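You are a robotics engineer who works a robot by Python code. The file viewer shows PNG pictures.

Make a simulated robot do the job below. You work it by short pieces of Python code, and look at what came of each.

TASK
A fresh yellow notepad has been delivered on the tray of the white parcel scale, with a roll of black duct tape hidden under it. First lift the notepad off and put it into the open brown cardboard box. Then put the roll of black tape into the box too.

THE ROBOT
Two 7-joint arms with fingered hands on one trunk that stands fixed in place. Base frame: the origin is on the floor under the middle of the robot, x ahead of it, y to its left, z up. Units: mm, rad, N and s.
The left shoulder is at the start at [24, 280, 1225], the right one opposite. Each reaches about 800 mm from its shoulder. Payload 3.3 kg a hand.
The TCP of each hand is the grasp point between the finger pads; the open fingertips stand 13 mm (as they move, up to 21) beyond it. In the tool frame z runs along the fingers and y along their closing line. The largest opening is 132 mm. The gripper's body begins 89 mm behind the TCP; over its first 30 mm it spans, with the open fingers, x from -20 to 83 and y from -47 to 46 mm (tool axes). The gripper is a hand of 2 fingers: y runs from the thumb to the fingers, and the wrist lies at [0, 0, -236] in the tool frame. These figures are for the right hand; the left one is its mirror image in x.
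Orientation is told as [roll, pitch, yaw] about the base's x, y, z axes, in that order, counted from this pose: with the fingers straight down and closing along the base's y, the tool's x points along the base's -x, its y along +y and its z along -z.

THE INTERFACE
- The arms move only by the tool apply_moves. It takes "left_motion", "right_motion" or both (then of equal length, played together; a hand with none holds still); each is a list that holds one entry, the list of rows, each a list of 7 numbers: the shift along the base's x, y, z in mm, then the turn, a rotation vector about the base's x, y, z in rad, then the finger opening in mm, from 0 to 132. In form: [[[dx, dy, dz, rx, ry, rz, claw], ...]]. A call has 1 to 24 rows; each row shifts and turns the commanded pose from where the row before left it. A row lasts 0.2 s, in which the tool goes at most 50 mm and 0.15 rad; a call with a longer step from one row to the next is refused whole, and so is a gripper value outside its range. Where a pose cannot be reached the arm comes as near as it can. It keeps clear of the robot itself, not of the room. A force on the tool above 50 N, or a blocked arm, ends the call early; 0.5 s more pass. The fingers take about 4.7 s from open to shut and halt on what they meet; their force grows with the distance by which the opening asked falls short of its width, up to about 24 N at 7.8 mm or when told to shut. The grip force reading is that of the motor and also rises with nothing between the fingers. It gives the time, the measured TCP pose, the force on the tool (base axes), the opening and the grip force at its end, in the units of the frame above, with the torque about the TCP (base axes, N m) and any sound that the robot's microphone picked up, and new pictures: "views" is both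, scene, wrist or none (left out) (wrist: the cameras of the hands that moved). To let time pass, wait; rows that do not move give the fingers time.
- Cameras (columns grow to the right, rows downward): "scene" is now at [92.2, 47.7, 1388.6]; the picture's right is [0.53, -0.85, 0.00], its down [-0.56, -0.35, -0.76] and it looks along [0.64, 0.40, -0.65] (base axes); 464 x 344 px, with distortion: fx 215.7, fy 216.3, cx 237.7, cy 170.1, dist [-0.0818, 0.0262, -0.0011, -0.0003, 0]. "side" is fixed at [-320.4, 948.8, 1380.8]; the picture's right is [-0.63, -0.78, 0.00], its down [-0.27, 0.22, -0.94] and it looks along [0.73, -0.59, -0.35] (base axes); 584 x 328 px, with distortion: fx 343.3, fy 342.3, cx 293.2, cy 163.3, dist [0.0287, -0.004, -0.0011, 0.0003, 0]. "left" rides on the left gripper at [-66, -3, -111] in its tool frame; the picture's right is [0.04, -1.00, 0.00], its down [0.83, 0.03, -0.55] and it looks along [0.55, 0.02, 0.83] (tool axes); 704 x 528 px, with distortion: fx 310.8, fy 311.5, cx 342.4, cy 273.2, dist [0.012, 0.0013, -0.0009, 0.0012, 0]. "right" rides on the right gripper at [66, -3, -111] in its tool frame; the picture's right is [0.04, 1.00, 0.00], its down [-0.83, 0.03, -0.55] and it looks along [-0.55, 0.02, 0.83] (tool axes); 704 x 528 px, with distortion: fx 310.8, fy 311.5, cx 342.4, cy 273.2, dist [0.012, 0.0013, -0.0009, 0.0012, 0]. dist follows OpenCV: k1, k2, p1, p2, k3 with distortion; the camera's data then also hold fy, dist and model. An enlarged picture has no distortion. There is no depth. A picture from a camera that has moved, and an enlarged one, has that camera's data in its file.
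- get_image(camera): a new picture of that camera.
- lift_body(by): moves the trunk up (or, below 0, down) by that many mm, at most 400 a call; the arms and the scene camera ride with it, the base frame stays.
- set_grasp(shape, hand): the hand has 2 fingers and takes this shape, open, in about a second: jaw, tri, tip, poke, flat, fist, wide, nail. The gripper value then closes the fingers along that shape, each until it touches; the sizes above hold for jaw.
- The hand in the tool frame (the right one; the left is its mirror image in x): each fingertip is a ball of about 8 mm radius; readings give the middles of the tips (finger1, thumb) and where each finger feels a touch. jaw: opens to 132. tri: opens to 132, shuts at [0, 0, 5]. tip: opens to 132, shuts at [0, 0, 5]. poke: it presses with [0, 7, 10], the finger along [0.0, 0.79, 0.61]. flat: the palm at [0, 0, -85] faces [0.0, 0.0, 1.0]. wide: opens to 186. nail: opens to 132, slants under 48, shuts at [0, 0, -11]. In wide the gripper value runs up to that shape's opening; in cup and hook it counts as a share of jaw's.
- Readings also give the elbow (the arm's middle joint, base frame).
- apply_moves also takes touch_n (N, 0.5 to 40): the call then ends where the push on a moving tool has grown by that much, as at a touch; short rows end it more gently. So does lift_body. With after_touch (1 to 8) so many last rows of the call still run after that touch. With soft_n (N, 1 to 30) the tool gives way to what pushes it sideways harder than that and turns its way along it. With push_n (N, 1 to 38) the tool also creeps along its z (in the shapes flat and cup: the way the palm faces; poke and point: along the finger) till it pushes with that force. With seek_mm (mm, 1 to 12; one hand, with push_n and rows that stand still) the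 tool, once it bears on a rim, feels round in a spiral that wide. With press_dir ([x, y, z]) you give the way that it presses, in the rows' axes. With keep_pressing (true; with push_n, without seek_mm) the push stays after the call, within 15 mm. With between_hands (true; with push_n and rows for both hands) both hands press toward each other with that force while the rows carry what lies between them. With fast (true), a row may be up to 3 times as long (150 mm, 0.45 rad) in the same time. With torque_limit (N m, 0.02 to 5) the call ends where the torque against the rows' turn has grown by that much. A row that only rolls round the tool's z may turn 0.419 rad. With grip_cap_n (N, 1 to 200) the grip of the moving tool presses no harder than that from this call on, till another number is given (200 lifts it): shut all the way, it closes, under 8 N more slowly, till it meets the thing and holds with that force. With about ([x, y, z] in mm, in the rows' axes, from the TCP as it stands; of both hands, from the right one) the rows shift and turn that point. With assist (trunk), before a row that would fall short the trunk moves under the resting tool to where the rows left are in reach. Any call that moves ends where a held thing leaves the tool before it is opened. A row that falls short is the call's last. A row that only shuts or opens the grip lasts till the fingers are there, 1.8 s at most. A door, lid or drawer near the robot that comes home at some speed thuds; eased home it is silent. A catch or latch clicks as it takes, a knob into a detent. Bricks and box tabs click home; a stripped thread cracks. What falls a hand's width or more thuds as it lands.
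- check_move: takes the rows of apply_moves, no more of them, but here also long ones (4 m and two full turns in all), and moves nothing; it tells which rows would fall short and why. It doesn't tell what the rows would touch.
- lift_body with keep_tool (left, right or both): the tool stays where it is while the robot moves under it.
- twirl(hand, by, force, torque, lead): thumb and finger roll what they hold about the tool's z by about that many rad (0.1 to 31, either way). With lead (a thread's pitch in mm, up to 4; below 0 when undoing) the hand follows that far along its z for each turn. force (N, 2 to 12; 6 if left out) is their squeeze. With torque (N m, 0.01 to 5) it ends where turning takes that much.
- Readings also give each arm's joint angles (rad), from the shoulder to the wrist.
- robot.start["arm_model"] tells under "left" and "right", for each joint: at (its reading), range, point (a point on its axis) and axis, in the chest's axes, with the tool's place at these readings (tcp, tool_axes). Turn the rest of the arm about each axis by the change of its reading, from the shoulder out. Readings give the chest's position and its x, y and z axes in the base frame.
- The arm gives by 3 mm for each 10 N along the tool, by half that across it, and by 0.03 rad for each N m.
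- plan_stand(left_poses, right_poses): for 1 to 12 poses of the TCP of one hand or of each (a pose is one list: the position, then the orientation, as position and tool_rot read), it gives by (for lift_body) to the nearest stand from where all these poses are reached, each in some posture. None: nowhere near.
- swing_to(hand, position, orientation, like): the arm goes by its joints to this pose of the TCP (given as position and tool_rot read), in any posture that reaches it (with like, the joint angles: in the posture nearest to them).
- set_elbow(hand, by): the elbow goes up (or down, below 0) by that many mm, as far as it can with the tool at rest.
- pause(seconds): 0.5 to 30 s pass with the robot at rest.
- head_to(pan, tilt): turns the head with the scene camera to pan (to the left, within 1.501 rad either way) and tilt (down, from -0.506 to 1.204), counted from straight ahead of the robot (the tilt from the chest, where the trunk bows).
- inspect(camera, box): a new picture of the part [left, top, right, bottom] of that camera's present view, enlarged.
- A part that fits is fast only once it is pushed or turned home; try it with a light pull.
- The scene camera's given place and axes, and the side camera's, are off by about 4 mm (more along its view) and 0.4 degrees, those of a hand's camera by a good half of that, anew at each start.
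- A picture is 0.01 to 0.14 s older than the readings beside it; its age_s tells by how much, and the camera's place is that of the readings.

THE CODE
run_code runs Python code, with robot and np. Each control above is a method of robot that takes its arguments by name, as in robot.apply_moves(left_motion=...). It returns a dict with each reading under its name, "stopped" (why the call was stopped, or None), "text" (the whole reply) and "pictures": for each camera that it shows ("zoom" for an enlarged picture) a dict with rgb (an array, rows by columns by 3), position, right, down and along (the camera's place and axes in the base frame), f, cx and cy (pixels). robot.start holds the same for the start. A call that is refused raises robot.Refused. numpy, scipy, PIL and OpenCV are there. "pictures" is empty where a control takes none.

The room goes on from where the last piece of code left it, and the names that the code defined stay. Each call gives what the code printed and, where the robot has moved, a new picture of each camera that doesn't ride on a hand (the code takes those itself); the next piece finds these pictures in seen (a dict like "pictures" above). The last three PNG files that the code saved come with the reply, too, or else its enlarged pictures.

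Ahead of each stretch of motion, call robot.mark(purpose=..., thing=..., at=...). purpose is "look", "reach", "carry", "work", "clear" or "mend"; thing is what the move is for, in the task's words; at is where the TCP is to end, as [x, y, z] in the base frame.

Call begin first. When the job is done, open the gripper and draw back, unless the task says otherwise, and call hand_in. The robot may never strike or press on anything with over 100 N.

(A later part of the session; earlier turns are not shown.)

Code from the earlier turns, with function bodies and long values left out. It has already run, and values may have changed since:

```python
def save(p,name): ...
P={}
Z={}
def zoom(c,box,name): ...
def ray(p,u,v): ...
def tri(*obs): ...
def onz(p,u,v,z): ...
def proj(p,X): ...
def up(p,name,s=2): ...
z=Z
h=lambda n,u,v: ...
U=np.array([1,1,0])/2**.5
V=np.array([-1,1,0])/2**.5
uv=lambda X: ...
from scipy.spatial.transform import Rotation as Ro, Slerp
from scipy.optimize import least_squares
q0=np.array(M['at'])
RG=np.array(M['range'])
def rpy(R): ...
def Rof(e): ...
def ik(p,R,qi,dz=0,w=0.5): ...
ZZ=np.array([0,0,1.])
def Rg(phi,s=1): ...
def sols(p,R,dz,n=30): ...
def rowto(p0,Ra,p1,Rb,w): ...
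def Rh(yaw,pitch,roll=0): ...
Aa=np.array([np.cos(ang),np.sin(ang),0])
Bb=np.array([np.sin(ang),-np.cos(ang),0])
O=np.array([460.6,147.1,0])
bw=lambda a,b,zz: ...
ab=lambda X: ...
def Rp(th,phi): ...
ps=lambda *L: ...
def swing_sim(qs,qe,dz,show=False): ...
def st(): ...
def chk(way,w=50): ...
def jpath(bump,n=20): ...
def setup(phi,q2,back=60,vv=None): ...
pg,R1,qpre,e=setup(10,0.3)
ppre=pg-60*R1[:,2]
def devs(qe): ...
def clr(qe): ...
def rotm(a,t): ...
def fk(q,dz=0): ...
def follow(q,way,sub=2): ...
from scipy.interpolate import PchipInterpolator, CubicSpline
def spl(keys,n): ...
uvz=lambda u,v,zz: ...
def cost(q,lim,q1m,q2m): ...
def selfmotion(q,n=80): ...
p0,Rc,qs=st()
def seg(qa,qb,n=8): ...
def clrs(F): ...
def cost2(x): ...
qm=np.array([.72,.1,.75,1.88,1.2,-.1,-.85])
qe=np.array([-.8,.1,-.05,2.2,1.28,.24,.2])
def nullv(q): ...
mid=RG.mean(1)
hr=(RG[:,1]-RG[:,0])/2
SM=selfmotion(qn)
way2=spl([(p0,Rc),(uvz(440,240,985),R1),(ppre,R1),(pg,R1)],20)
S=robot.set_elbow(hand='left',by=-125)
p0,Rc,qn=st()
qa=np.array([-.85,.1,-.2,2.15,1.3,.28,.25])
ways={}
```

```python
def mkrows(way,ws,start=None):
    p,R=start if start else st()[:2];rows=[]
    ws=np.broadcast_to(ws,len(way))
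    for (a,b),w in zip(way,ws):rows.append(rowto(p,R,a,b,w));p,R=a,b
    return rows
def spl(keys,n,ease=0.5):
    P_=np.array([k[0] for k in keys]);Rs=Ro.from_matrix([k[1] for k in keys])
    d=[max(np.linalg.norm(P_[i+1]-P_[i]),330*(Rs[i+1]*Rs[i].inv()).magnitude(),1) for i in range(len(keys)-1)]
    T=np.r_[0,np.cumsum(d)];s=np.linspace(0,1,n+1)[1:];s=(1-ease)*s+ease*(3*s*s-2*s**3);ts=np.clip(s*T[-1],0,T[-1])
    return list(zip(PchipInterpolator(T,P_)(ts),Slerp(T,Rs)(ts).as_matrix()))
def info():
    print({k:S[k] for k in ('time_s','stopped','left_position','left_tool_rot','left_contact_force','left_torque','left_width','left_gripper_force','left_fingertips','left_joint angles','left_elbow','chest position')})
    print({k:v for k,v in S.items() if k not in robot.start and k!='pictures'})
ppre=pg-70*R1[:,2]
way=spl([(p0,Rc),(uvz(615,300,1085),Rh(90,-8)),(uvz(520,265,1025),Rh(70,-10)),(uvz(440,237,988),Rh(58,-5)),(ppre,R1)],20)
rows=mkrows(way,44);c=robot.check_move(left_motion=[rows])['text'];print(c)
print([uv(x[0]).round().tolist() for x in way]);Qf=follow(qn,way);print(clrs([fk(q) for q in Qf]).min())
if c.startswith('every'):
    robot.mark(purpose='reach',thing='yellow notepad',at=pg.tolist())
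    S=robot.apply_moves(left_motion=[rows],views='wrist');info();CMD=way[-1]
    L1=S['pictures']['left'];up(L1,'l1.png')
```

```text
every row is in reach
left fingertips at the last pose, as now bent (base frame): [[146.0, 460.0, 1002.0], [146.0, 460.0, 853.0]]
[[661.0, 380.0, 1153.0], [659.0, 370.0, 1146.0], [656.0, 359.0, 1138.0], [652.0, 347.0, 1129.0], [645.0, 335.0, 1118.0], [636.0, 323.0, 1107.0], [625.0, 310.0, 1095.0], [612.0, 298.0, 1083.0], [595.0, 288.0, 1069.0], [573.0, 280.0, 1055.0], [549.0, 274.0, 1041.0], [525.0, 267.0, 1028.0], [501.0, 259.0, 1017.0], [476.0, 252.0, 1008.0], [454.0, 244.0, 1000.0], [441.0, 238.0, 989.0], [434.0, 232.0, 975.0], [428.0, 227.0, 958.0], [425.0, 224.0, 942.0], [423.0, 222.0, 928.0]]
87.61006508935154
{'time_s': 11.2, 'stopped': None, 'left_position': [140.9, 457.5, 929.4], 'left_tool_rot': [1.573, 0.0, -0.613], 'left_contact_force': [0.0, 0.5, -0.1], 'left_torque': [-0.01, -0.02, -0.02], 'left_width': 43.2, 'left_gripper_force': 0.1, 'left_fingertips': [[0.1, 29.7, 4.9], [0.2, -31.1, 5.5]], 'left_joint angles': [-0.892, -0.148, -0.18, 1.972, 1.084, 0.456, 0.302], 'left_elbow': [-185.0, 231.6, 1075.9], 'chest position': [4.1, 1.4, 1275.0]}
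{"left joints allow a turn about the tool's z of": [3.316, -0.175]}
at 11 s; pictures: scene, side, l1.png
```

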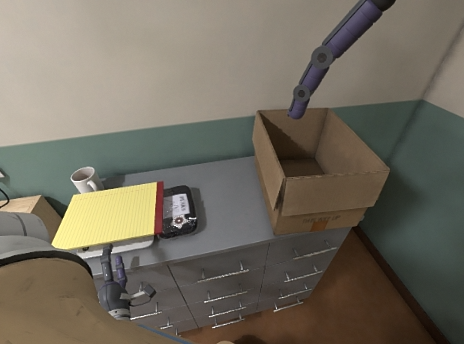

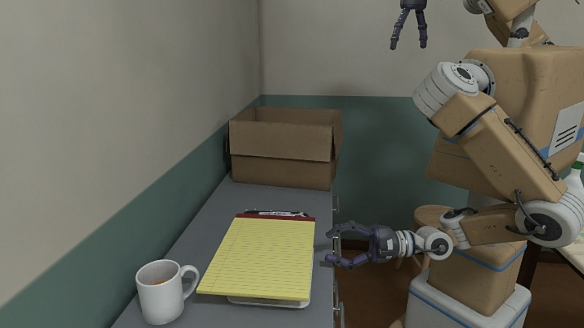

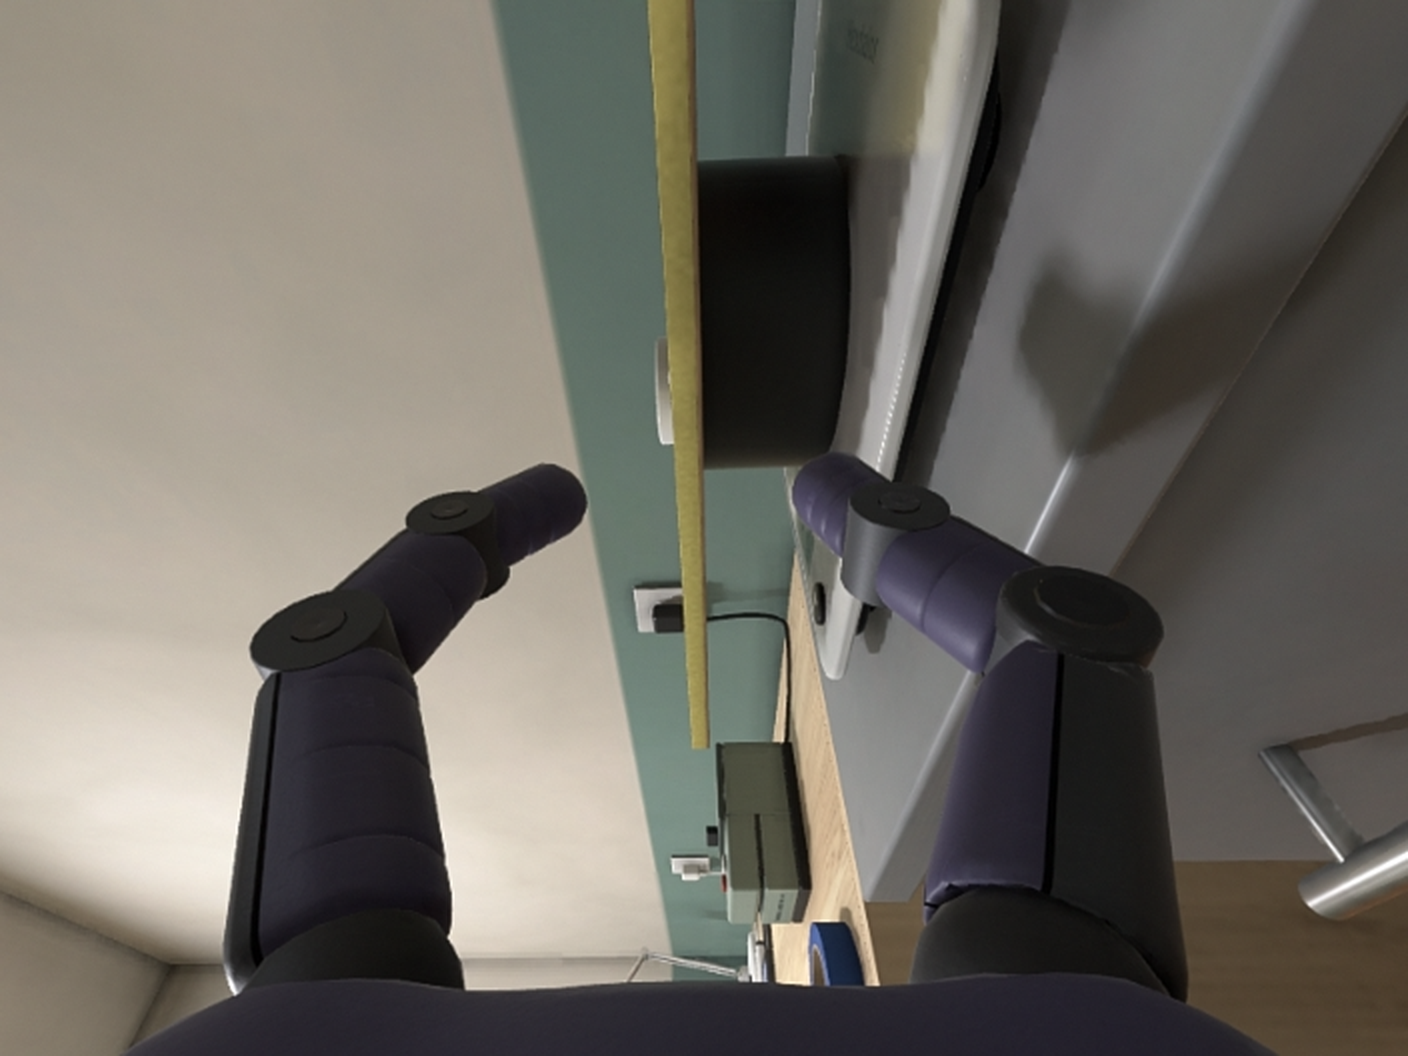

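```python
def onplane(p,u,v,n,d):
    o,r_=ray(p,u,v);return o+r_*(d-o@n)/(r_@n)
print('cam',uv(L1['position']))
p,R,_=st()
for nm,(a,b) in dict(padtop=(659,160),padbot=(697,160),padtop2=(675,460),padbot2=(704,460),corner=(692,747),cornerb=(709,747),scale_edge=(893,400),scale_edge_b=(915,400),scale_edge2=(960,100)).items():print(nm,uv(onplane(L1,a/2,b/2,U,465)))
print('C',uv(tri((L1,692/2,747/2),(z['z4'],325,483),(z['z6'],988/2,397/2))[0]))
for zz in (875,877,879):print(zz,[uv(onz(L1,a/2,b/2,zz)) for a,b in ((838,157),(850,200),(850,290),(842,400),(830,450))])
o,d1=ray(L1,760/2,158/2);o,d2=ray(L1,750/2,468/2)
a1,a2=[np.arctan2(d@V,d@U) for d in (d1,d2)];print(np.degrees([a1,a2]))
for rr in (50,52.5,55):
    dist=rr/np.sin((a2-a1)/2);print(rr,o@U+dist*np.cos((a1+a2)/2),o@V+dist*np.sin((a1+a2)/2))
for nm,(a,b),xo in (('tip',(833,493),0),('dip',(898,502),-10),('pip',(1078,600),-11),('utip',(548,502),0),('udip',(450,507),-10),('upip',(318,624),-11)):
    X=onplane(L1,a/2,b/2,R[:,0],p@R[:,0]+xo);print(nm,(R.T@(X-p)).round(1))
zoom('side',[300,200,470,290],'w3');up(Z['w3'],'w3.png')
```

```text
cam [325.6 138.9 928.6]
padtop [465.  168.2 933.9]
padbot [465.  168.5 926.6]
padtop2 [465.  238.9 934.3]
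padbot2 [465.  239.3 926.4]
corner [465.  394.9 934.4]
cornerb [465.  395.2 926.9]
scale_edge [465.  223.  878.3]
scale_edge_b [465.  223.2 872.8]
scale_edge2 [465.  161.3 878.2]
C [465.8 395.6 933.8]
875 [array([580.5, 194.3, 875. ]), array([553.9, 200.9, 875. ]), array([536.7, 223.6, 875. ]), array([525.3, 258.4, 875. ]), array([531.7, 284.6, 875. ])]
877 [array([571.1, 192.3, 877. ]), array([545.4, 198.6, 877. ]), array([528.8, 220.4, 877. ]), array([517.9, 254. , 877. ]), array([524. , 279.2, 877. ])]
879 [array([561.6, 190.2, 879. ]), array([536.8, 196.3, 879. ]), array([521. , 217.2, 879. ]), array([510.5, 249.5, 879. ]), array([516.3, 273.7, 879. ])]
[12.05524966 36.61636469]
50 539.8095421804132 235.81675363684764
52.5 550.5188856526137 240.6602671935322
55 561.2282291248141 245.50378075021675
tip [  0.  -30.5   8.7]
dip [-10.  -36.8 -13.2]
pip [-11.  -52.5 -43.3]
utip [-0.  32.1  9.2]
udip [-10.   45.6  -9.3]
upip [-11.   53.4 -43.4]
w3 (327, 584, 3) {'position': array([-320.4,  948.8, 1380.8]), 'right': array([-0.63  , -0.7766,  0.    ]), 'down': array([-0.2702,  0.2192, -0.9375]), 'along': array([ 0.7281, -0.5906, -0.3479]), 'f': 1188.5, 'cx': -23.4, 'cy': -119.1, 'age_s': 0.081}
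at 11 s; pictures: w3.png
```

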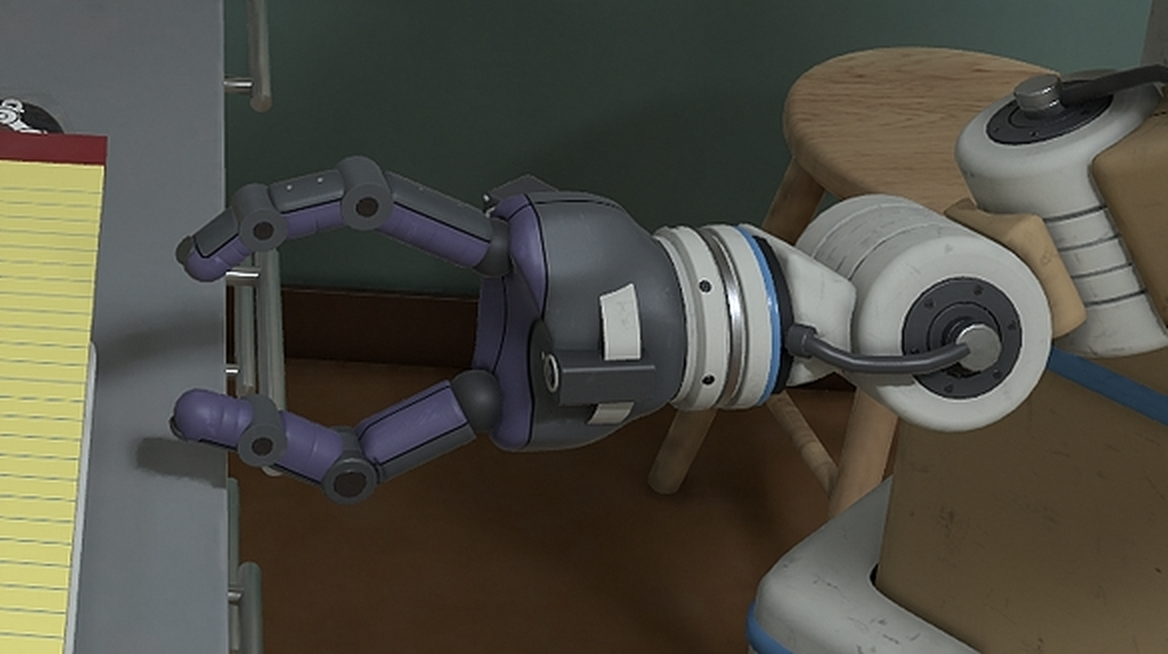

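```python
pg=uvz(490,247,930.3)
way=spl([CMD,(pg,R1)],6)
rows=mkrows(way,[38,32,27,24,22,20],CMD)
robot.mark(purpose='reach',thing='yellow notepad',at=pg.tolist())
c=robot.check_move(left_motion=[rows])['text'];print(c)
if c.startswith('every'):
    S=robot.apply_moves(left_motion=[rows+[[0,0,0,0,0,0,0]]*2],views='wrist');info();CMD=way[-1]
    L2=S['pictures']['left'];up(L2,'l2.png')
    zoom('side',[240,200,410,300],'w3');up(Z['w3'],'w3.png')
```

```text
every row is in reach
left fingertips at the last pose, as now bent (base frame): [[175.0, 525.0, 960.0], [175.0, 525.0, 899.0]]
{'time_s': 14.1, 'stopped': None, 'left_position': [171.9, 520.4, 930.4], 'left_tool_rot': [1.572, -0.002, -0.611], 'left_contact_force': [-0.2, -0.2, 0.1], 'left_torque': [0.03, -0.03, 0.04], 'left_width': 5.0, 'left_gripper_force': 24.3, 'left_fingertips': [[-0.3, 8.1, 5.2], [0.7, -9.2, 4.5]], 'left_joint angles': [-0.801, -0.023, -0.042, 1.97, 1.025, 0.264, 0.323], 'left_elbow': [-173.4, 274.5, 1052.9], 'chest position': [4.4, 1.9, 1275.0]}
{'left_mean force': [0.51, 0.74, 0.15], 'left_touch': [[-0.7, 3.3, 3.9], [-0.1, -4.7, 4.1]], 'right_mean force': [-0.13, -0.08, 0.33], "left joints allow a turn about the tool's z of": [3.316, -1.92]}
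w3 (327, 584, 3) {'position': array([-320.4,  948.8, 1380.8]), 'right': array([-0.63  , -0.7766,  0.    ]), 'down': array([-0.2702,  0.2192, -0.9375]), 'along': array([ 0.7281, -0.5906, -0.3479]), 'f': 1124.9, 'cx': 188.3, 'cy': -120.5, 'age_s': 0.08}
at 14 s; pictures: scene, side, l2.png, w3.png
```

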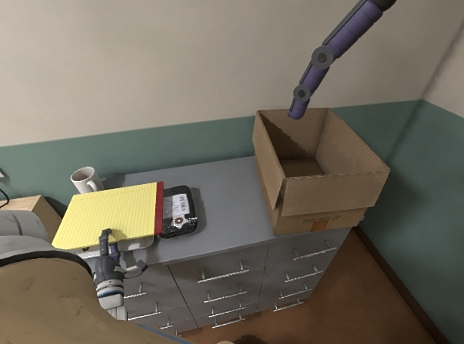

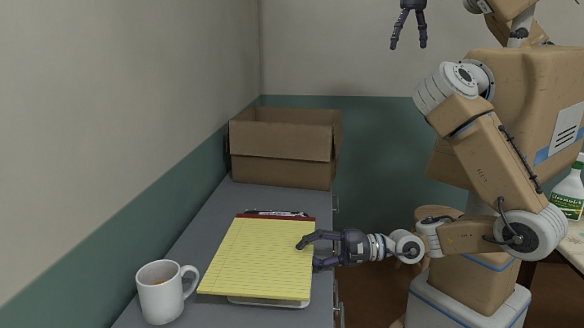

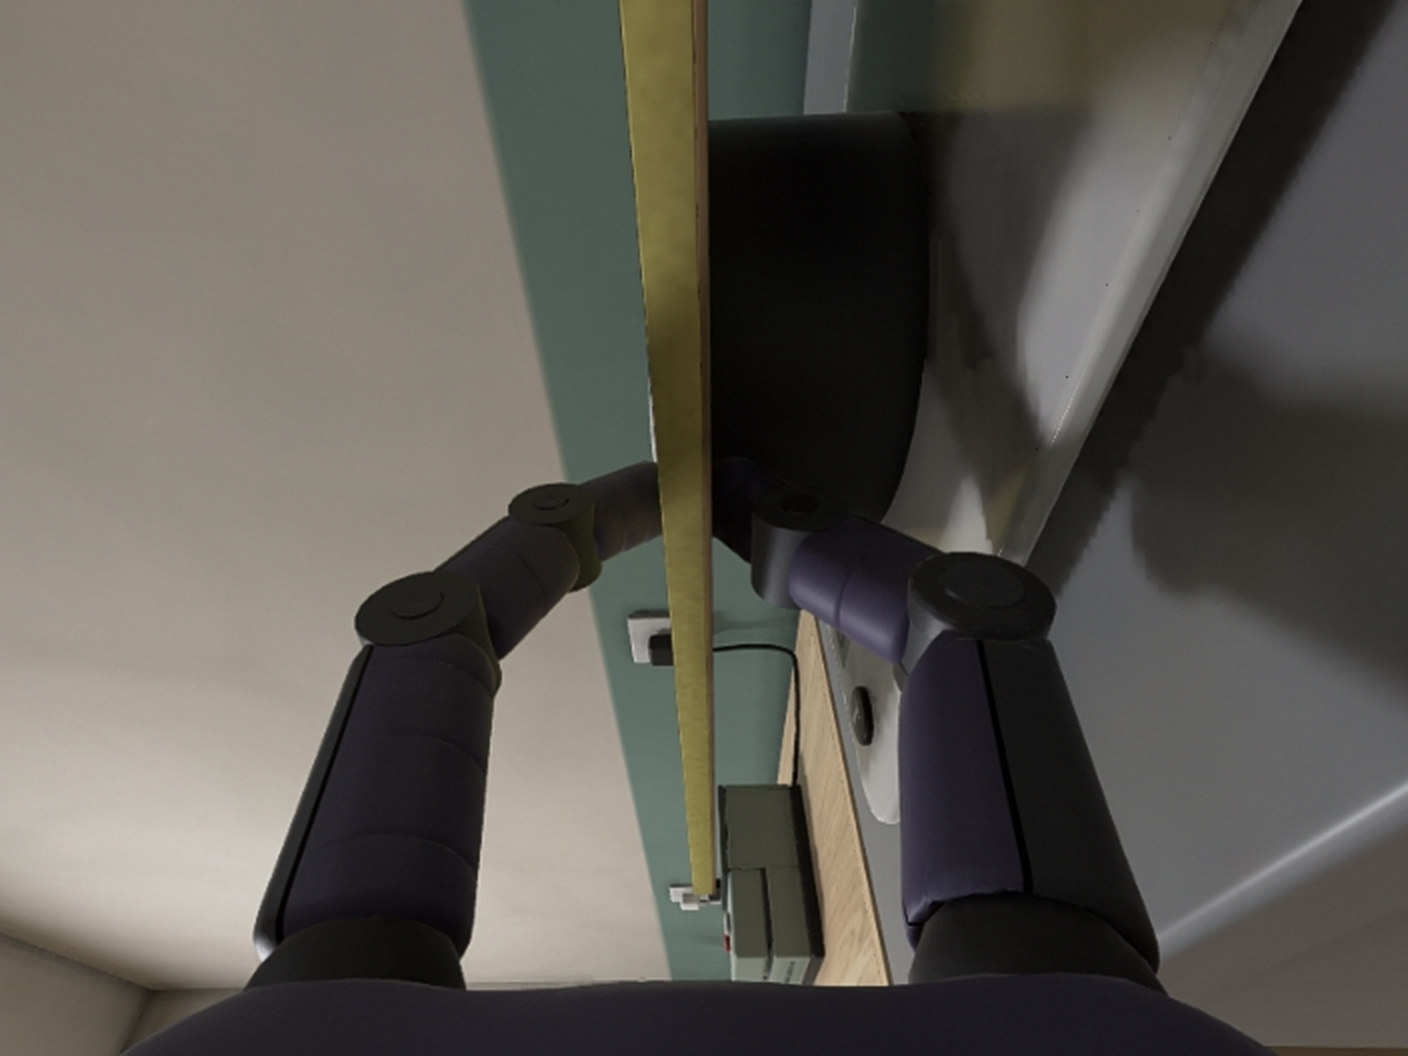

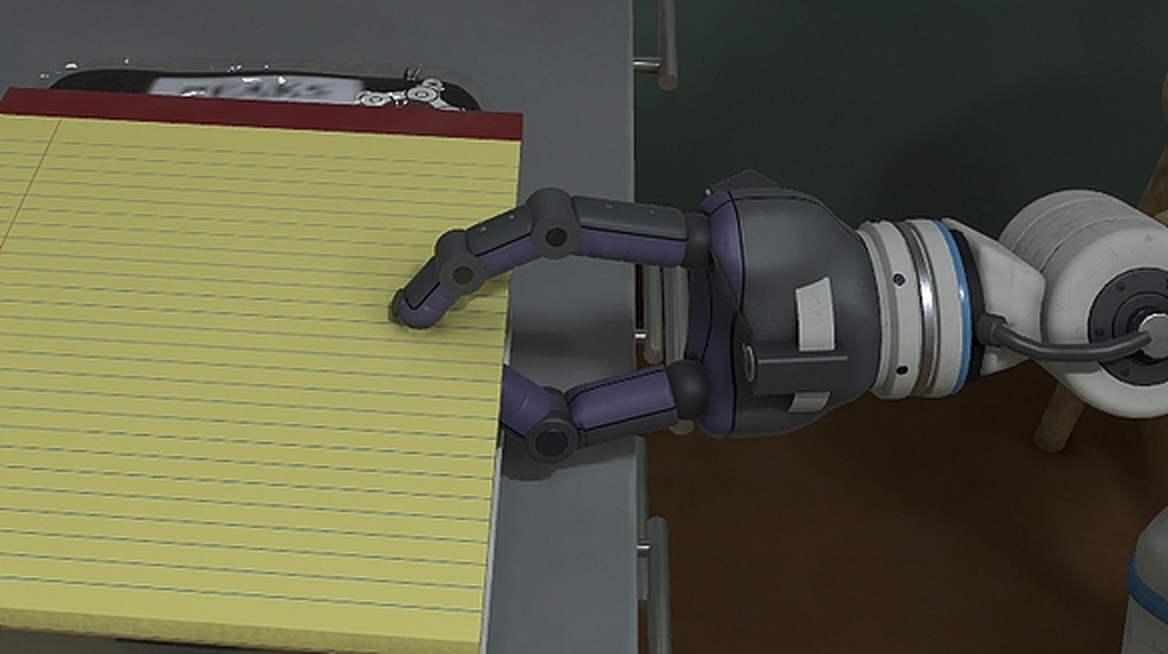

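```python
way=spl([CMD,(pg+ZZ*40,R1),(pg+ZZ*75-V*12,R1)],7)
rows=mkrows(way,0,CMD)
robot.mark(purpose='carry',thing='yellow notepad',at=bw(165,130,1000).tolist())
c=robot.check_move(left_motion=[rows])['text'];print(c)
if c.startswith('every'):
    S=robot.apply_moves(left_motion=[rows],views='wrist');info();CMD=way[-1]
    L3=S['pictures']['left'];save(L3,'l2.png')
    zoom('side',[170,170,410,320],'w3');up(Z['w3'],'w3.png')
    zoom('scene',[10,150,210,290],'w4');up(Z['w4'],'w4.png')
```

```text
every row is in reach
left fingertips at the last pose, as now bent (base frame): [[183.0, 516.0, 1013.0], [183.0, 516.0, 996.0]]
{'time_s': 16.0, 'stopped': None, 'left_position': [181.2, 510.7, 1004.6], 'left_tool_rot': [1.564, -0.002, -0.611], 'left_contact_force': [0.2, -0.4, -2.9], 'left_torque': [-0.16, 0.17, 0.01], 'left_width': 4.7, 'left_gripper_force': 24.2, 'left_fingertips': [[0.0, 11.0, 6.8], [-0.1, -7.2, 1.7]], 'left_joint angles': [-0.887, -0.021, -0.094, 2.334, 1.014, 0.138, 0.065], 'left_elbow': [-185.9, 271.6, 1070.4], 'chest position': [3.3, 2.2, 1274.0]}
{'left_touch': [[0.0, 7.2, 3.8], [-0.9, -3.7, 5.1]], "left joints allow a turn about the tool's z of": [2.967, -2.793]}
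w3 (327, 584, 3) {'position': array([-320.4,  948.8, 1380.8]), 'right': array([-0.63  , -0.7766,  0.    ]), 'down': array([-0.2702,  0.2192, -0.9375]), 'along': array([ 0.7281, -0.5906, -0.3479]), 'f': 750.1, 'cx': 298.9, 'cy': -14.8, 'age_s': 0.061}
w4 (348, 464, 3) {'position': array([  87.6,   47.3, 1438.4]), 'right': array([ 5.272e-01, -8.497e-01,  6.000e-04]), 'down': array([-0.555 , -0.3449, -0.757 ]), 'along': array([ 0.6435,  0.3988, -0.6534]), 'f': 464.6, 'cx': 523.8, 'cy': 58.5, 'age_s': 0.035}
at 16 s; pictures: scene, side, l2.png, w3.png, w4.png
```

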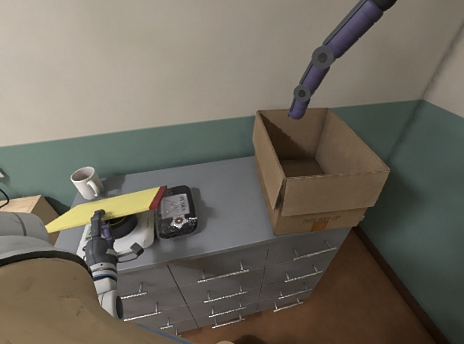

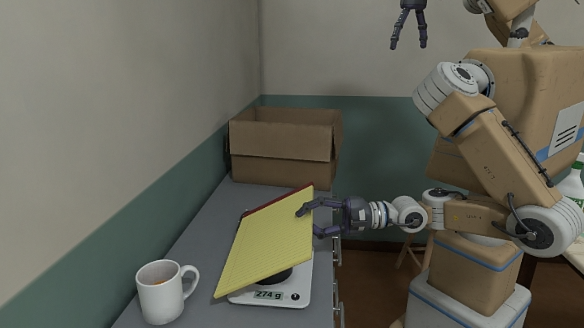

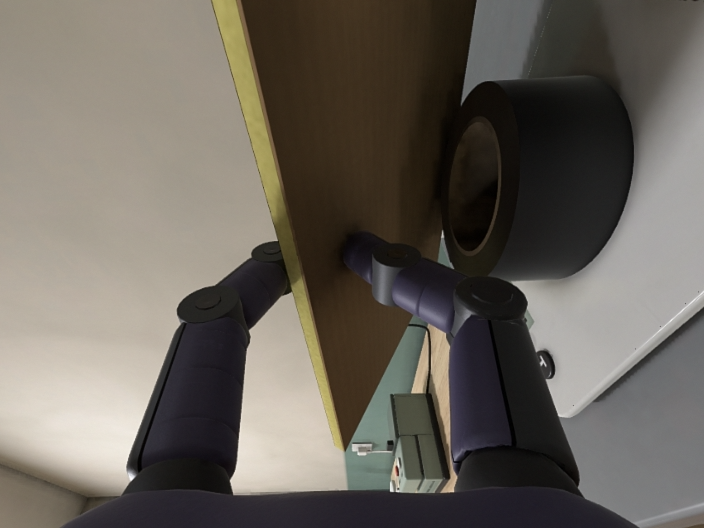

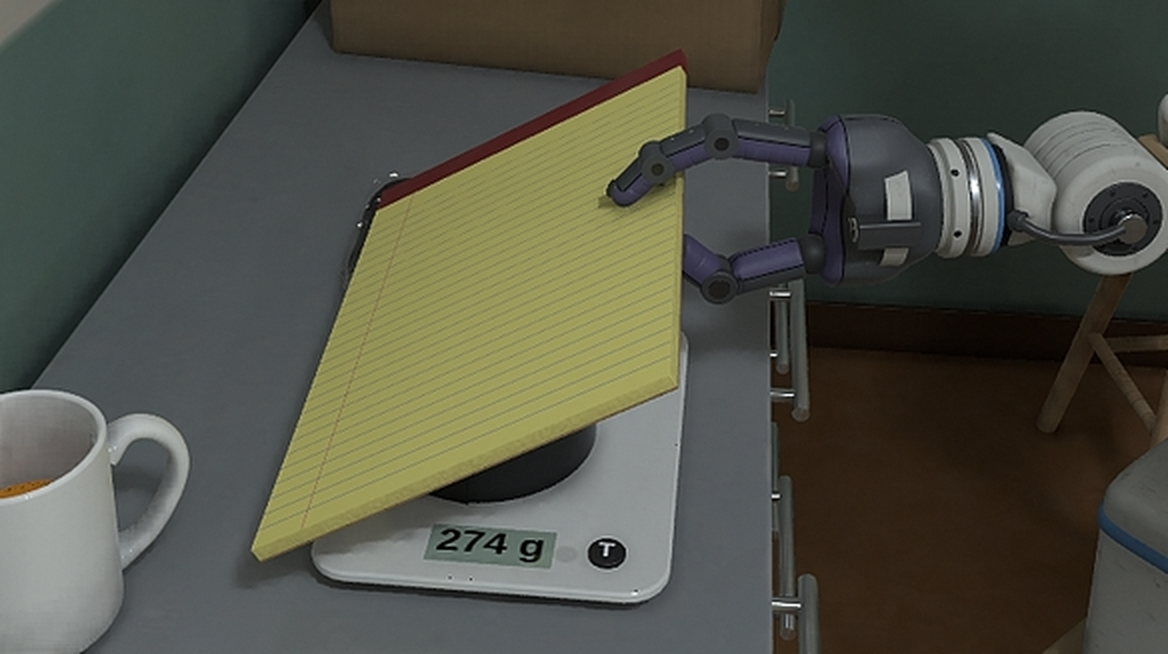

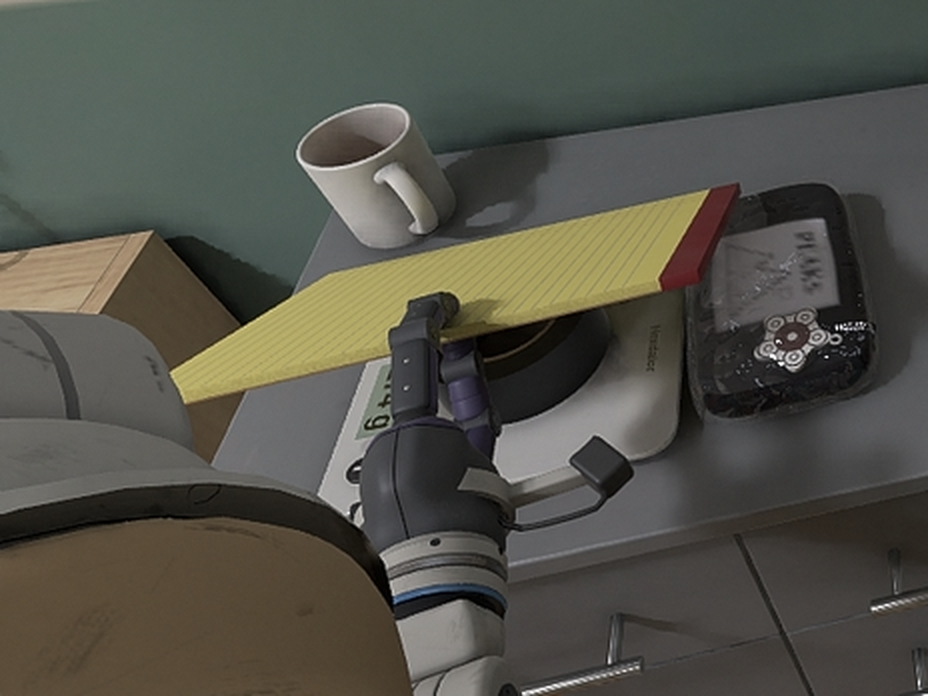

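```python
cB=tri(h('w3',681,51),h('w4',697,276));cA=tri(h('w3',379,199),h('w4',739,184));cD=tri(h('w3',251,550),h('w4',329,272));cC=tri(h('w3',670,376),(L3,336,452))
for n,c in zip('ABCD',(cA,cB,cC,cD)):print(n,uv(c[0]),c[1])
# wall: paint boundary seen in side and scene
for uu in (840,860,880,900):
    print(uu,[uv(onplane(P['side'],a,b,U,uu))[1:] for a,b in ((0,306),(130,201),(261,95))],[uv(onplane(P['scene'],a,b,U,uu))[1:] for a,b in ((0,135),(130,118),(254,104))],[uv(onplane(L1,a/2,b/2,U,uu))[1:] for a,b in ((493,0),(570,400))])
```

```text
A [663.3  89.4 919.1] [3.8, 3.8]
B [ 476.5   86.8 1026.6] [4.3, 4.3]
C [ 466.1  388.8 1016.7] [2.6, 2.6]
D [649.7 384.  907.3] [3.4, 3.4]
840 [array([ 593.1, 1064.4]), array([ 303.6, 1064.2]), array([-1088.7,  1057.9])] [array([ 598.2, 1039. ]), array([ 180.2, 1044.7]), array([-268.3, 1047.1])] [array([ 158.6, 1045.2]), array([ 435.9, 1044. ])]
860 [array([ 577.7, 1048.4]), array([ 273.6, 1048.2]), array([-1189.1,  1041.6])] [array([ 615.2, 1029.6]), array([ 185.9, 1035.5]), array([-274.7, 1037.9])] [array([ 159.4, 1049.7]), array([ 447.4, 1048.5])]
880 [array([ 562.3, 1032.4]), array([ 243.6, 1032.2]), array([-1289.5,  1025.3])] [array([ 632.2, 1020.2]), array([ 191.6, 1026.2]), array([-281.1, 1028.6])] [array([ 160.1, 1054.3]), array([ 459. , 1052.9])]
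900 [array([ 546.9, 1016.4]), array([ 213.6, 1016.2]), array([-1389.8,  1008.9])] [array([ 649.2, 1010.7]), array([ 197.3, 1016.9]), array([-287.5, 1019.4])] [array([ 160.9, 1058.8]), array([ 470.5, 1057.4])]
at 16 s; pictures: none, as the robot has not moved
```

```python
ax_t=R1.T@V;n_t=R1.T@U;up_t=R1.T@ZZ
def padpts(p,R,dl):
    dl=np.radians(dl);n=R@(n_t*np.cos(dl)-up_t*np.sin(dl));a=R@ax_t;c=p+R[:,2]*4
    return np.array([c+a*i+n*j for i in np.linspace(-148,148,9) for j in np.linspace(-30,182,7)])
def boxclr(X):
    # distance of points to the four box walls
    a=(X-O)@Aa;b=(X-O)@Bb;dz=np.maximum(X[:,2]-1098,0)
    da=np.maximum(np.maximum(-a,a-366),0);db=np.maximum(np.maximum(-b,b-278),0);out=np.hypot(da,db)
    ins=np.minimum(np.minimum(a,366-a),np.minimum(b,278-b))-4
    return np.hypot(np.where(out>0,out,np.maximum(ins,0)),dz)
def armpts(q,dz=0):
    p,R,pts,axs=fk(q,dz);out=[]
    def cyl(c,ax,r,hl):
        e1=np.cross(ax,[.3,.5,.81]);e1/=np.linalg.norm(e1);e2=np.cross(ax,e1)
        for s in np.linspace(-hl,hl,7):
            for t in np.linspace(0,2*np.pi,16,endpoint=False):out.append(c+ax*s+r*(e1*np.cos(t)+e2*np.sin(t)))
    cyl(pts[5],axs[5],34,44);cyl(pts[4],axs[4],36,48);d=pts[4]-pts[3];cyl((pts[3]+pts[4])/2,d/np.linalg.norm(d),42,100);cyl(p-R[:,2]*175,R[:,2],33,30)
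    for y in (-47,47):
        for x in (-20,20):
            for zz in (-89,-115,-140):out.append(p+R@[x,y,zz])
    for X in ([-85,15,-111],[-85,-18,-111],[-80,0,-130],[45,0,-110],[45,0,-140]):out.append(p+R@X)
    return np.array(out)
def Ry(yaw,pitch):return Ro.from_rotvec(ZZ*np.radians(yaw+52)).as_matrix()@Rp(pitch,10)
print(np.abs(Ry(45,0)-R1).max())
def report(way,dls=(31,15)):
    Qf=follow(st()[2],way)
    for (p,R),q in zip(way,Qf):
        X=np.vstack([padpts(p,R,d) for d in dls])
        print(uv(p).round(),ab(p)[:2],'wr',round(np.linalg.norm(p-236*R[:,2]-[21,280,1275])),'umax',round((X@U).max()),'zmin',round(X[:,2].min()),'box',round(boxclr(X).min()),'arm',round(boxclr(armpts(q)).min()),q.round(2))
keys=[CMD,(uvz(520,190,1055),Ry(47,0)),(uvz(580,90,1150),Ry(42,0)),(uvz(600,-10,1235),Ry(15,4)),(bw(165,-100,1275),Ry(-35,12)),(bw(165,10,1260),Ry(-52,24)),(bw(165,60,1215),Ry(-52,32))]
way=spl(keys,24,.3);rows=mkrows(way,0,CMD);print(np.abs(np.linalg.norm(np.array(rows)[:,:3],axis=1)).max(),np.linalg.norm(np.array(rows)[:,3:6],axis=1).max())
print(robot.check_move(left_motion=[rows])['text']);report(way)
```

```text
1.1102230246251565e-16
36.91057889849226 0.12467661486619251
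left hand would fall short: row 3, 4, 5, 6, 7, 8, 9, 10, 11, 12, 13, 14, 15, 16, 17, 18, 21 (row 3: the arm would meet the robot's body; short by 5.0 mm and 0.0 rad; another posture of the arm reaches the last pose; with assist the robot looks for a place from which the rows are in reach)
left fingertips at the last pose, as now bent (base frame): [[636.0, 193.0, 1221.0], [628.0, 203.0, 1208.0]]
[ 501.  219. 1023.] [  17. -446.] wr 258 umax 682 zmin 930 box 297 arm 337 [-0.81 -0.03 -0.1   2.39  1.02  0.08 -0.05]
[ 513.  202. 1043.] [  31. -430.] wr 244 umax 696 zmin 949 box 281 arm 318 [-0.72 -0.07 -0.12  2.45  1.02  0.03 -0.21]
[ 525.  182. 1063.] [  46. -412.] wr 232 umax 709 zmin 970 box 263 arm 298 [-0.6  -0.1  -0.13  2.51  1.02 -0.04 -0.36]
[ 540.  160. 1085.] [  63. -392.] wr 222 umax 721 zmin 991 box 243 arm 274 [-0.48 -0.13 -0.14  2.51  1.02 -0.11 -0.52]
[ 555.  136. 1107.] [  81. -370.] wr 217 umax 736 zmin 1014 box 222 arm 249 [-0.34 -0.17 -0.14  2.51  1.02 -0.19 -0.68]
[ 569.  111. 1130.] [  98. -348.] wr 217 umax 754 zmin 1036 box 203 arm 227 [-0.18 -0.22 -0.14  2.51  1.03 -0.26 -0.84]
[ 581.   87. 1153.] [ 113. -325.] wr 218 umax 770 zmin 1059 box 182 arm 207 [-0.03 -0.26 -0.13  2.51  1.05 -0.33 -0.98]
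[ 589.   62. 1177.] [ 124. -301.] wr 207 umax 792 zmin 1080 box 145 arm 187 [ 0.09 -0.29 -0.1   2.51  1.06 -0.52 -1.15]
[ 595.   35. 1202.] [ 132. -275.] wr 200 umax 809 zmin 1102 box 103 arm 171 [ 0.27 -0.36 -0.03  2.51  1.13 -0.72 -1.39]
[ 598.    9. 1224.] [ 139. -250.] wr 199 umax 820 zmin 1121 box 67 arm 182 [ 0.55 -0.4   0.13  2.51  1.29 -0.92 -1.78]
[ 600.  -14. 1237.] [ 144. -227.] wr 203 umax 828 zmin 1131 box 45 arm 174 [ 1.2  -0.4   0.7   2.51  1.47 -1.1  -2.88]
[ 603.  -34. 1246.] [ 149. -208.] wr 211 umax 832 zmin 1137 box 39 arm 235 [ 2.97  2.57  2.57  2.51  1.43 -1.48 -3.  ]
[ 604.  -51. 1254.] [ 152. -191.] wr 223 umax 832 zmin 1141 box 45 arm 247 [ 2.97  2.54  2.57  2.51  1.11 -2.01 -3.  ]
[ 605.  -67. 1261.] [ 156. -175.] wr 239 umax 829 zmin 1145 box 48 arm 274 [ 2.97  2.25  2.57  2.51  0.62 -2.01 -3.  ]
[ 606.  -83. 1267.] [ 158. -159.] wr 258 umax 822 zmin 1148 box 51 arm 239 [ 2.97  2.57  2.57  2.51  0.95 -2.01 -3.  ]
[ 606. -100. 1271.] [ 160. -143.] wr 280 umax 811 zmin 1150 box 53 arm 285 [ 2.97  2.2   2.57  2.51  1.1  -2.01 -2.76]
[ 606. -119. 1274.] [ 163. -124.] wr 305 umax 798 zmin 1151 box 54 arm 243 [ 2.97  2.55  2.57  2.51  1.   -2.01 -3.  ]
[ 606. -140. 1275.] [ 165. -102.] wr 332 umax 783 zmin 1150 box 52 arm 285 [ 2.97  2.29  2.57  2.51  1.32 -2.01 -2.51]
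[ 604. -168. 1274.] [166. -74.] wr 359 umax 767 zmin 1140 box 47 arm 303 [ 2.97  2.16  2.57  2.51  1.45 -2.01 -2.08]
[ 599. -202. 1270.] [166. -40.] wr 387 umax 750 zmin 1128 box 44 arm 283 [ 2.97  2.26  2.57  2.51  1.44 -2.01 -1.85]
[ 594. -235. 1264.] [165.  -7.] wr 416 umax 744 zmin 1116 box 27 arm 265 [ 2.97  2.37  2.57  2.51  1.37 -2.01 -1.57]
[ 591. -261. 1256.] [165.  20.] wr 438 umax 741 zmin 1103 box 14 arm 240 [ 2.97  2.55  2.57  2.51  1.24 -2.01 -1.32]
[ 588. -283. 1237.] [165.  41.] wr 450 umax 738 zmin 1078 box 14 arm 237 [ 2.97  2.57  2.57  2.51  1.12 -2.01 -1.23]
[ 586. -301. 1215.] [165.  60.] wr 460 umax 736 zmin 1051 box 14 arm 238 [ 2.97  2.57  2.57  2.5   1.12 -2.01 -1.31]
at 16 s; pictures: scene, side
```

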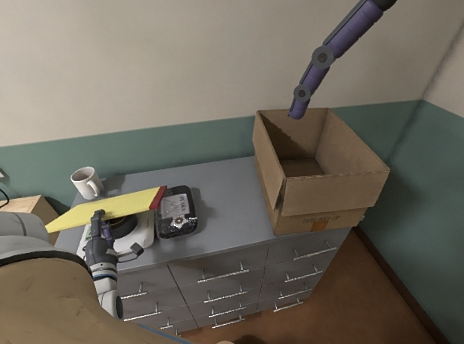

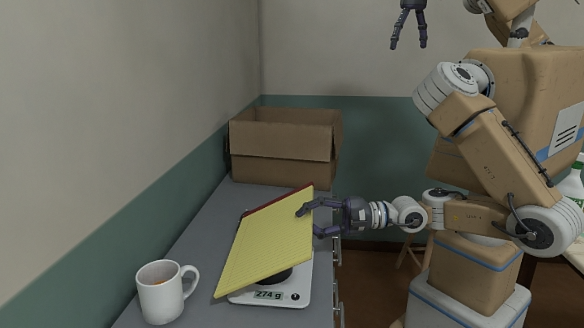

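```python
def follow2(q,way,dz=0):
    out=[]
    for p,R in way:
        qi=q.copy()
        def f(x):
            a,b,_,_=fk(x,dz);return np.r_[a-p,300*Ro.from_matrix(b@R.T).as_rotvec(),2*(x-qi),.7*(x-mid)/hr]
        q=least_squares(f,np.clip(qi,RG[:,0]+1e-3,RG[:,1]-1e-3),bounds=(RG[:,0],RG[:,1])).x;out.append(q)
    return np.array(out)
def report(way,dls=(31,15)):
    Qf=follow2(st()[2],way)
    for (p,R),q in zip(way,Qf):
        X=np.vstack([padpts(p,R,d) for d in dls])
        print(uv(p).round(),ab(p)[:2],'wr',round(np.linalg.norm(p-236*R[:,2]-[21,280,1275])),'umax',round((X@U).max()),'zmin',round(X[:,2].min()),'box',round(boxclr(X).min()),'arm',round(boxclr(armpts(q)).min()),q.round(2))
keys=[CMD,(uvz(515,170,1045),Ry(45,0)),(uvz(565,40,1120),Ry(38,0)),(uvz(580,-60,1235),Ry(22,2)),(bw(150,-90,1265),Ry(-8,8)),(bw(165,10,1260),Ry(-42,18)),(bw(165,80,1215),Ry(-52,28))]
way=spl(keys,24,.3);rows=mkrows(way,0,CMD);print(np.abs(np.linalg.norm(np.array(rows)[:,:3],axis=1)).max(),np.linalg.norm(np.array(rows)[:,3:6],axis=1).max())
print(robot.check_move(left_motion=[rows])['text']);report(way,(31,22))
```

```text
44.50441443485008 0.12399438423910741
left hand would fall short: row 4, 5, 6, 7, 8, 9, 10, 11, 12, 13, 14, 15, 16, 17, 18, 19, 20, 21 (row 4: the arm would meet the robot's body; short by 28.0 mm and 0.017 rad; another posture of the arm reaches the last pose; with assist the robot looks for a place from which the rows are in reach)
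left fingertips at the last pose, as now bent (base frame): [[648.0, 178.0, 1221.0], [640.0, 187.0, 1207.0]]
[ 498.  214. 1018.] [  15. -441.] wr 262 umax 671 zmin 925 box 291 arm 334 [-0.81 -0.04 -0.11  2.37  1.01  0.1  -0.04]
[ 507.  191. 1033.] [  27. -419.] wr 252 umax 680 zmin 939 box 269 arm 310 [-0.73 -0.08 -0.14  2.41  1.    0.07 -0.18]
[ 517.  165. 1048.] [  39. -395.] wr 245 umax 690 zmin 954 box 246 arm 285 [-0.63 -0.12 -0.17  2.45  0.99  0.03 -0.32]
[ 528.  138. 1063.] [  54. -369.] wr 241 umax 705 zmin 969 box 220 arm 259 [-0.53 -0.15 -0.19  2.47  0.98 -0.02 -0.44]
[ 540.  108. 1078.] [  70. -341.] wr 241 umax 721 zmin 984 box 192 arm 232 [-0.41 -0.19 -0.21  2.47  0.97 -0.06 -0.56]
[ 553.   78. 1094.] [  85. -312.] wr 244 umax 737 zmin 1001 box 164 arm 206 [-0.29 -0.23 -0.22  2.45  0.97 -0.11 -0.67]
[ 563.   48. 1114.] [  99. -284.] wr 248 umax 751 zmin 1020 box 137 arm 180 [-0.17 -0.28 -0.23  2.44  0.98 -0.16 -0.78]
[ 570.   20. 1140.] [ 109. -257.] wr 243 umax 765 zmin 1045 box 102 arm 161 [-0.06 -0.32 -0.24  2.46  0.98 -0.24 -0.92]
[ 574.   -6. 1175.] [ 117. -231.] wr 235 umax 776 zmin 1078 box 64 arm 153 [ 0.09 -0.4  -0.23  2.5   1.01 -0.36 -1.12]
[ 577.  -32. 1210.] [ 123. -206.] wr 232 umax 786 zmin 1112 box 34 arm 155 [ 0.3  -0.4  -0.28  2.51  1.2  -0.46 -1.35]
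[ 580.  -57. 1233.] [ 129. -182.] wr 236 umax 794 zmin 1134 box 36 arm 162 [ 0.46 -0.4  -0.28  2.5   1.34 -0.55 -1.51]
[ 582.  -80. 1245.] [ 134. -159.] wr 238 umax 802 zmin 1141 box 44 arm 167 [ 0.59 -0.4  -0.22  2.5   1.46 -0.71 -1.66]
[ 585. -101. 1254.] [ 139. -138.] wr 242 umax 808 zmin 1147 box 49 arm 167 [ 0.66 -0.4  -0.13  2.46  1.47 -0.89 -1.71]
[ 587. -122. 1261.] [ 144. -119.] wr 251 umax 809 zmin 1150 box 53 arm 168 [ 0.72 -0.4  -0.03  2.4   1.47 -1.06 -1.76]
[ 589. -141. 1265.] [148. -99.] wr 263 umax 807 zmin 1151 box 53 arm 168 [ 0.79 -0.4   0.07  2.33  1.47 -1.22 -1.81]
[ 590. -161. 1265.] [152. -80.] wr 280 umax 803 zmin 1147 box 49 arm 184 [ 0.71  0.18 -0.29  2.29  1.15 -1.53 -0.85]
[ 591. -179. 1265.] [155. -62.] wr 299 umax 796 zmin 1141 box 46 arm 181 [ 0.79 -0.03 -0.08  2.2   1.19 -1.64 -1.21]
[ 592. -196. 1264.] [158. -46.] wr 320 umax 787 zmin 1135 box 41 arm 178 [ 0.87 -0.13  0.07  2.1   1.18 -1.74 -1.41]
[ 593. -213. 1263.] [161. -29.] wr 343 umax 776 zmin 1130 box 38 arm 168 [ 0.95 -0.19  0.19  1.98  1.15 -1.81 -1.53]
[ 593. -231. 1262.] [163. -11.] wr 368 umax 763 zmin 1126 box 36 arm 161 [ 1.04 -0.23  0.3   1.86  1.1  -1.86 -1.63]
[ 592. -250. 1260.] [165.   8.] wr 394 umax 749 zmin 1122 box 37 arm 158 [ 1.12 -0.27  0.4   1.72  1.05 -1.88 -1.7 ]
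[ 590. -272. 1252.] [166.  31.] wr 418 umax 739 zmin 1106 box 30 arm 153 [ 1.18 -0.29  0.44  1.59  0.99 -1.85 -1.72]
[ 587. -297. 1234.] [166.  56.] wr 442 umax 737 zmin 1081 box 21 arm 134 [ 1.22 -0.32  0.5   1.45  0.91 -1.79 -1.75]
[ 584. -321. 1215.] [165.  80.] wr 465 umax 733 zmin 1057 box 14 arm 116 [ 1.26 -0.35  0.58  1.32  0.83 -1.71 -1.75]
at 16 s; pictures: scene, side
```

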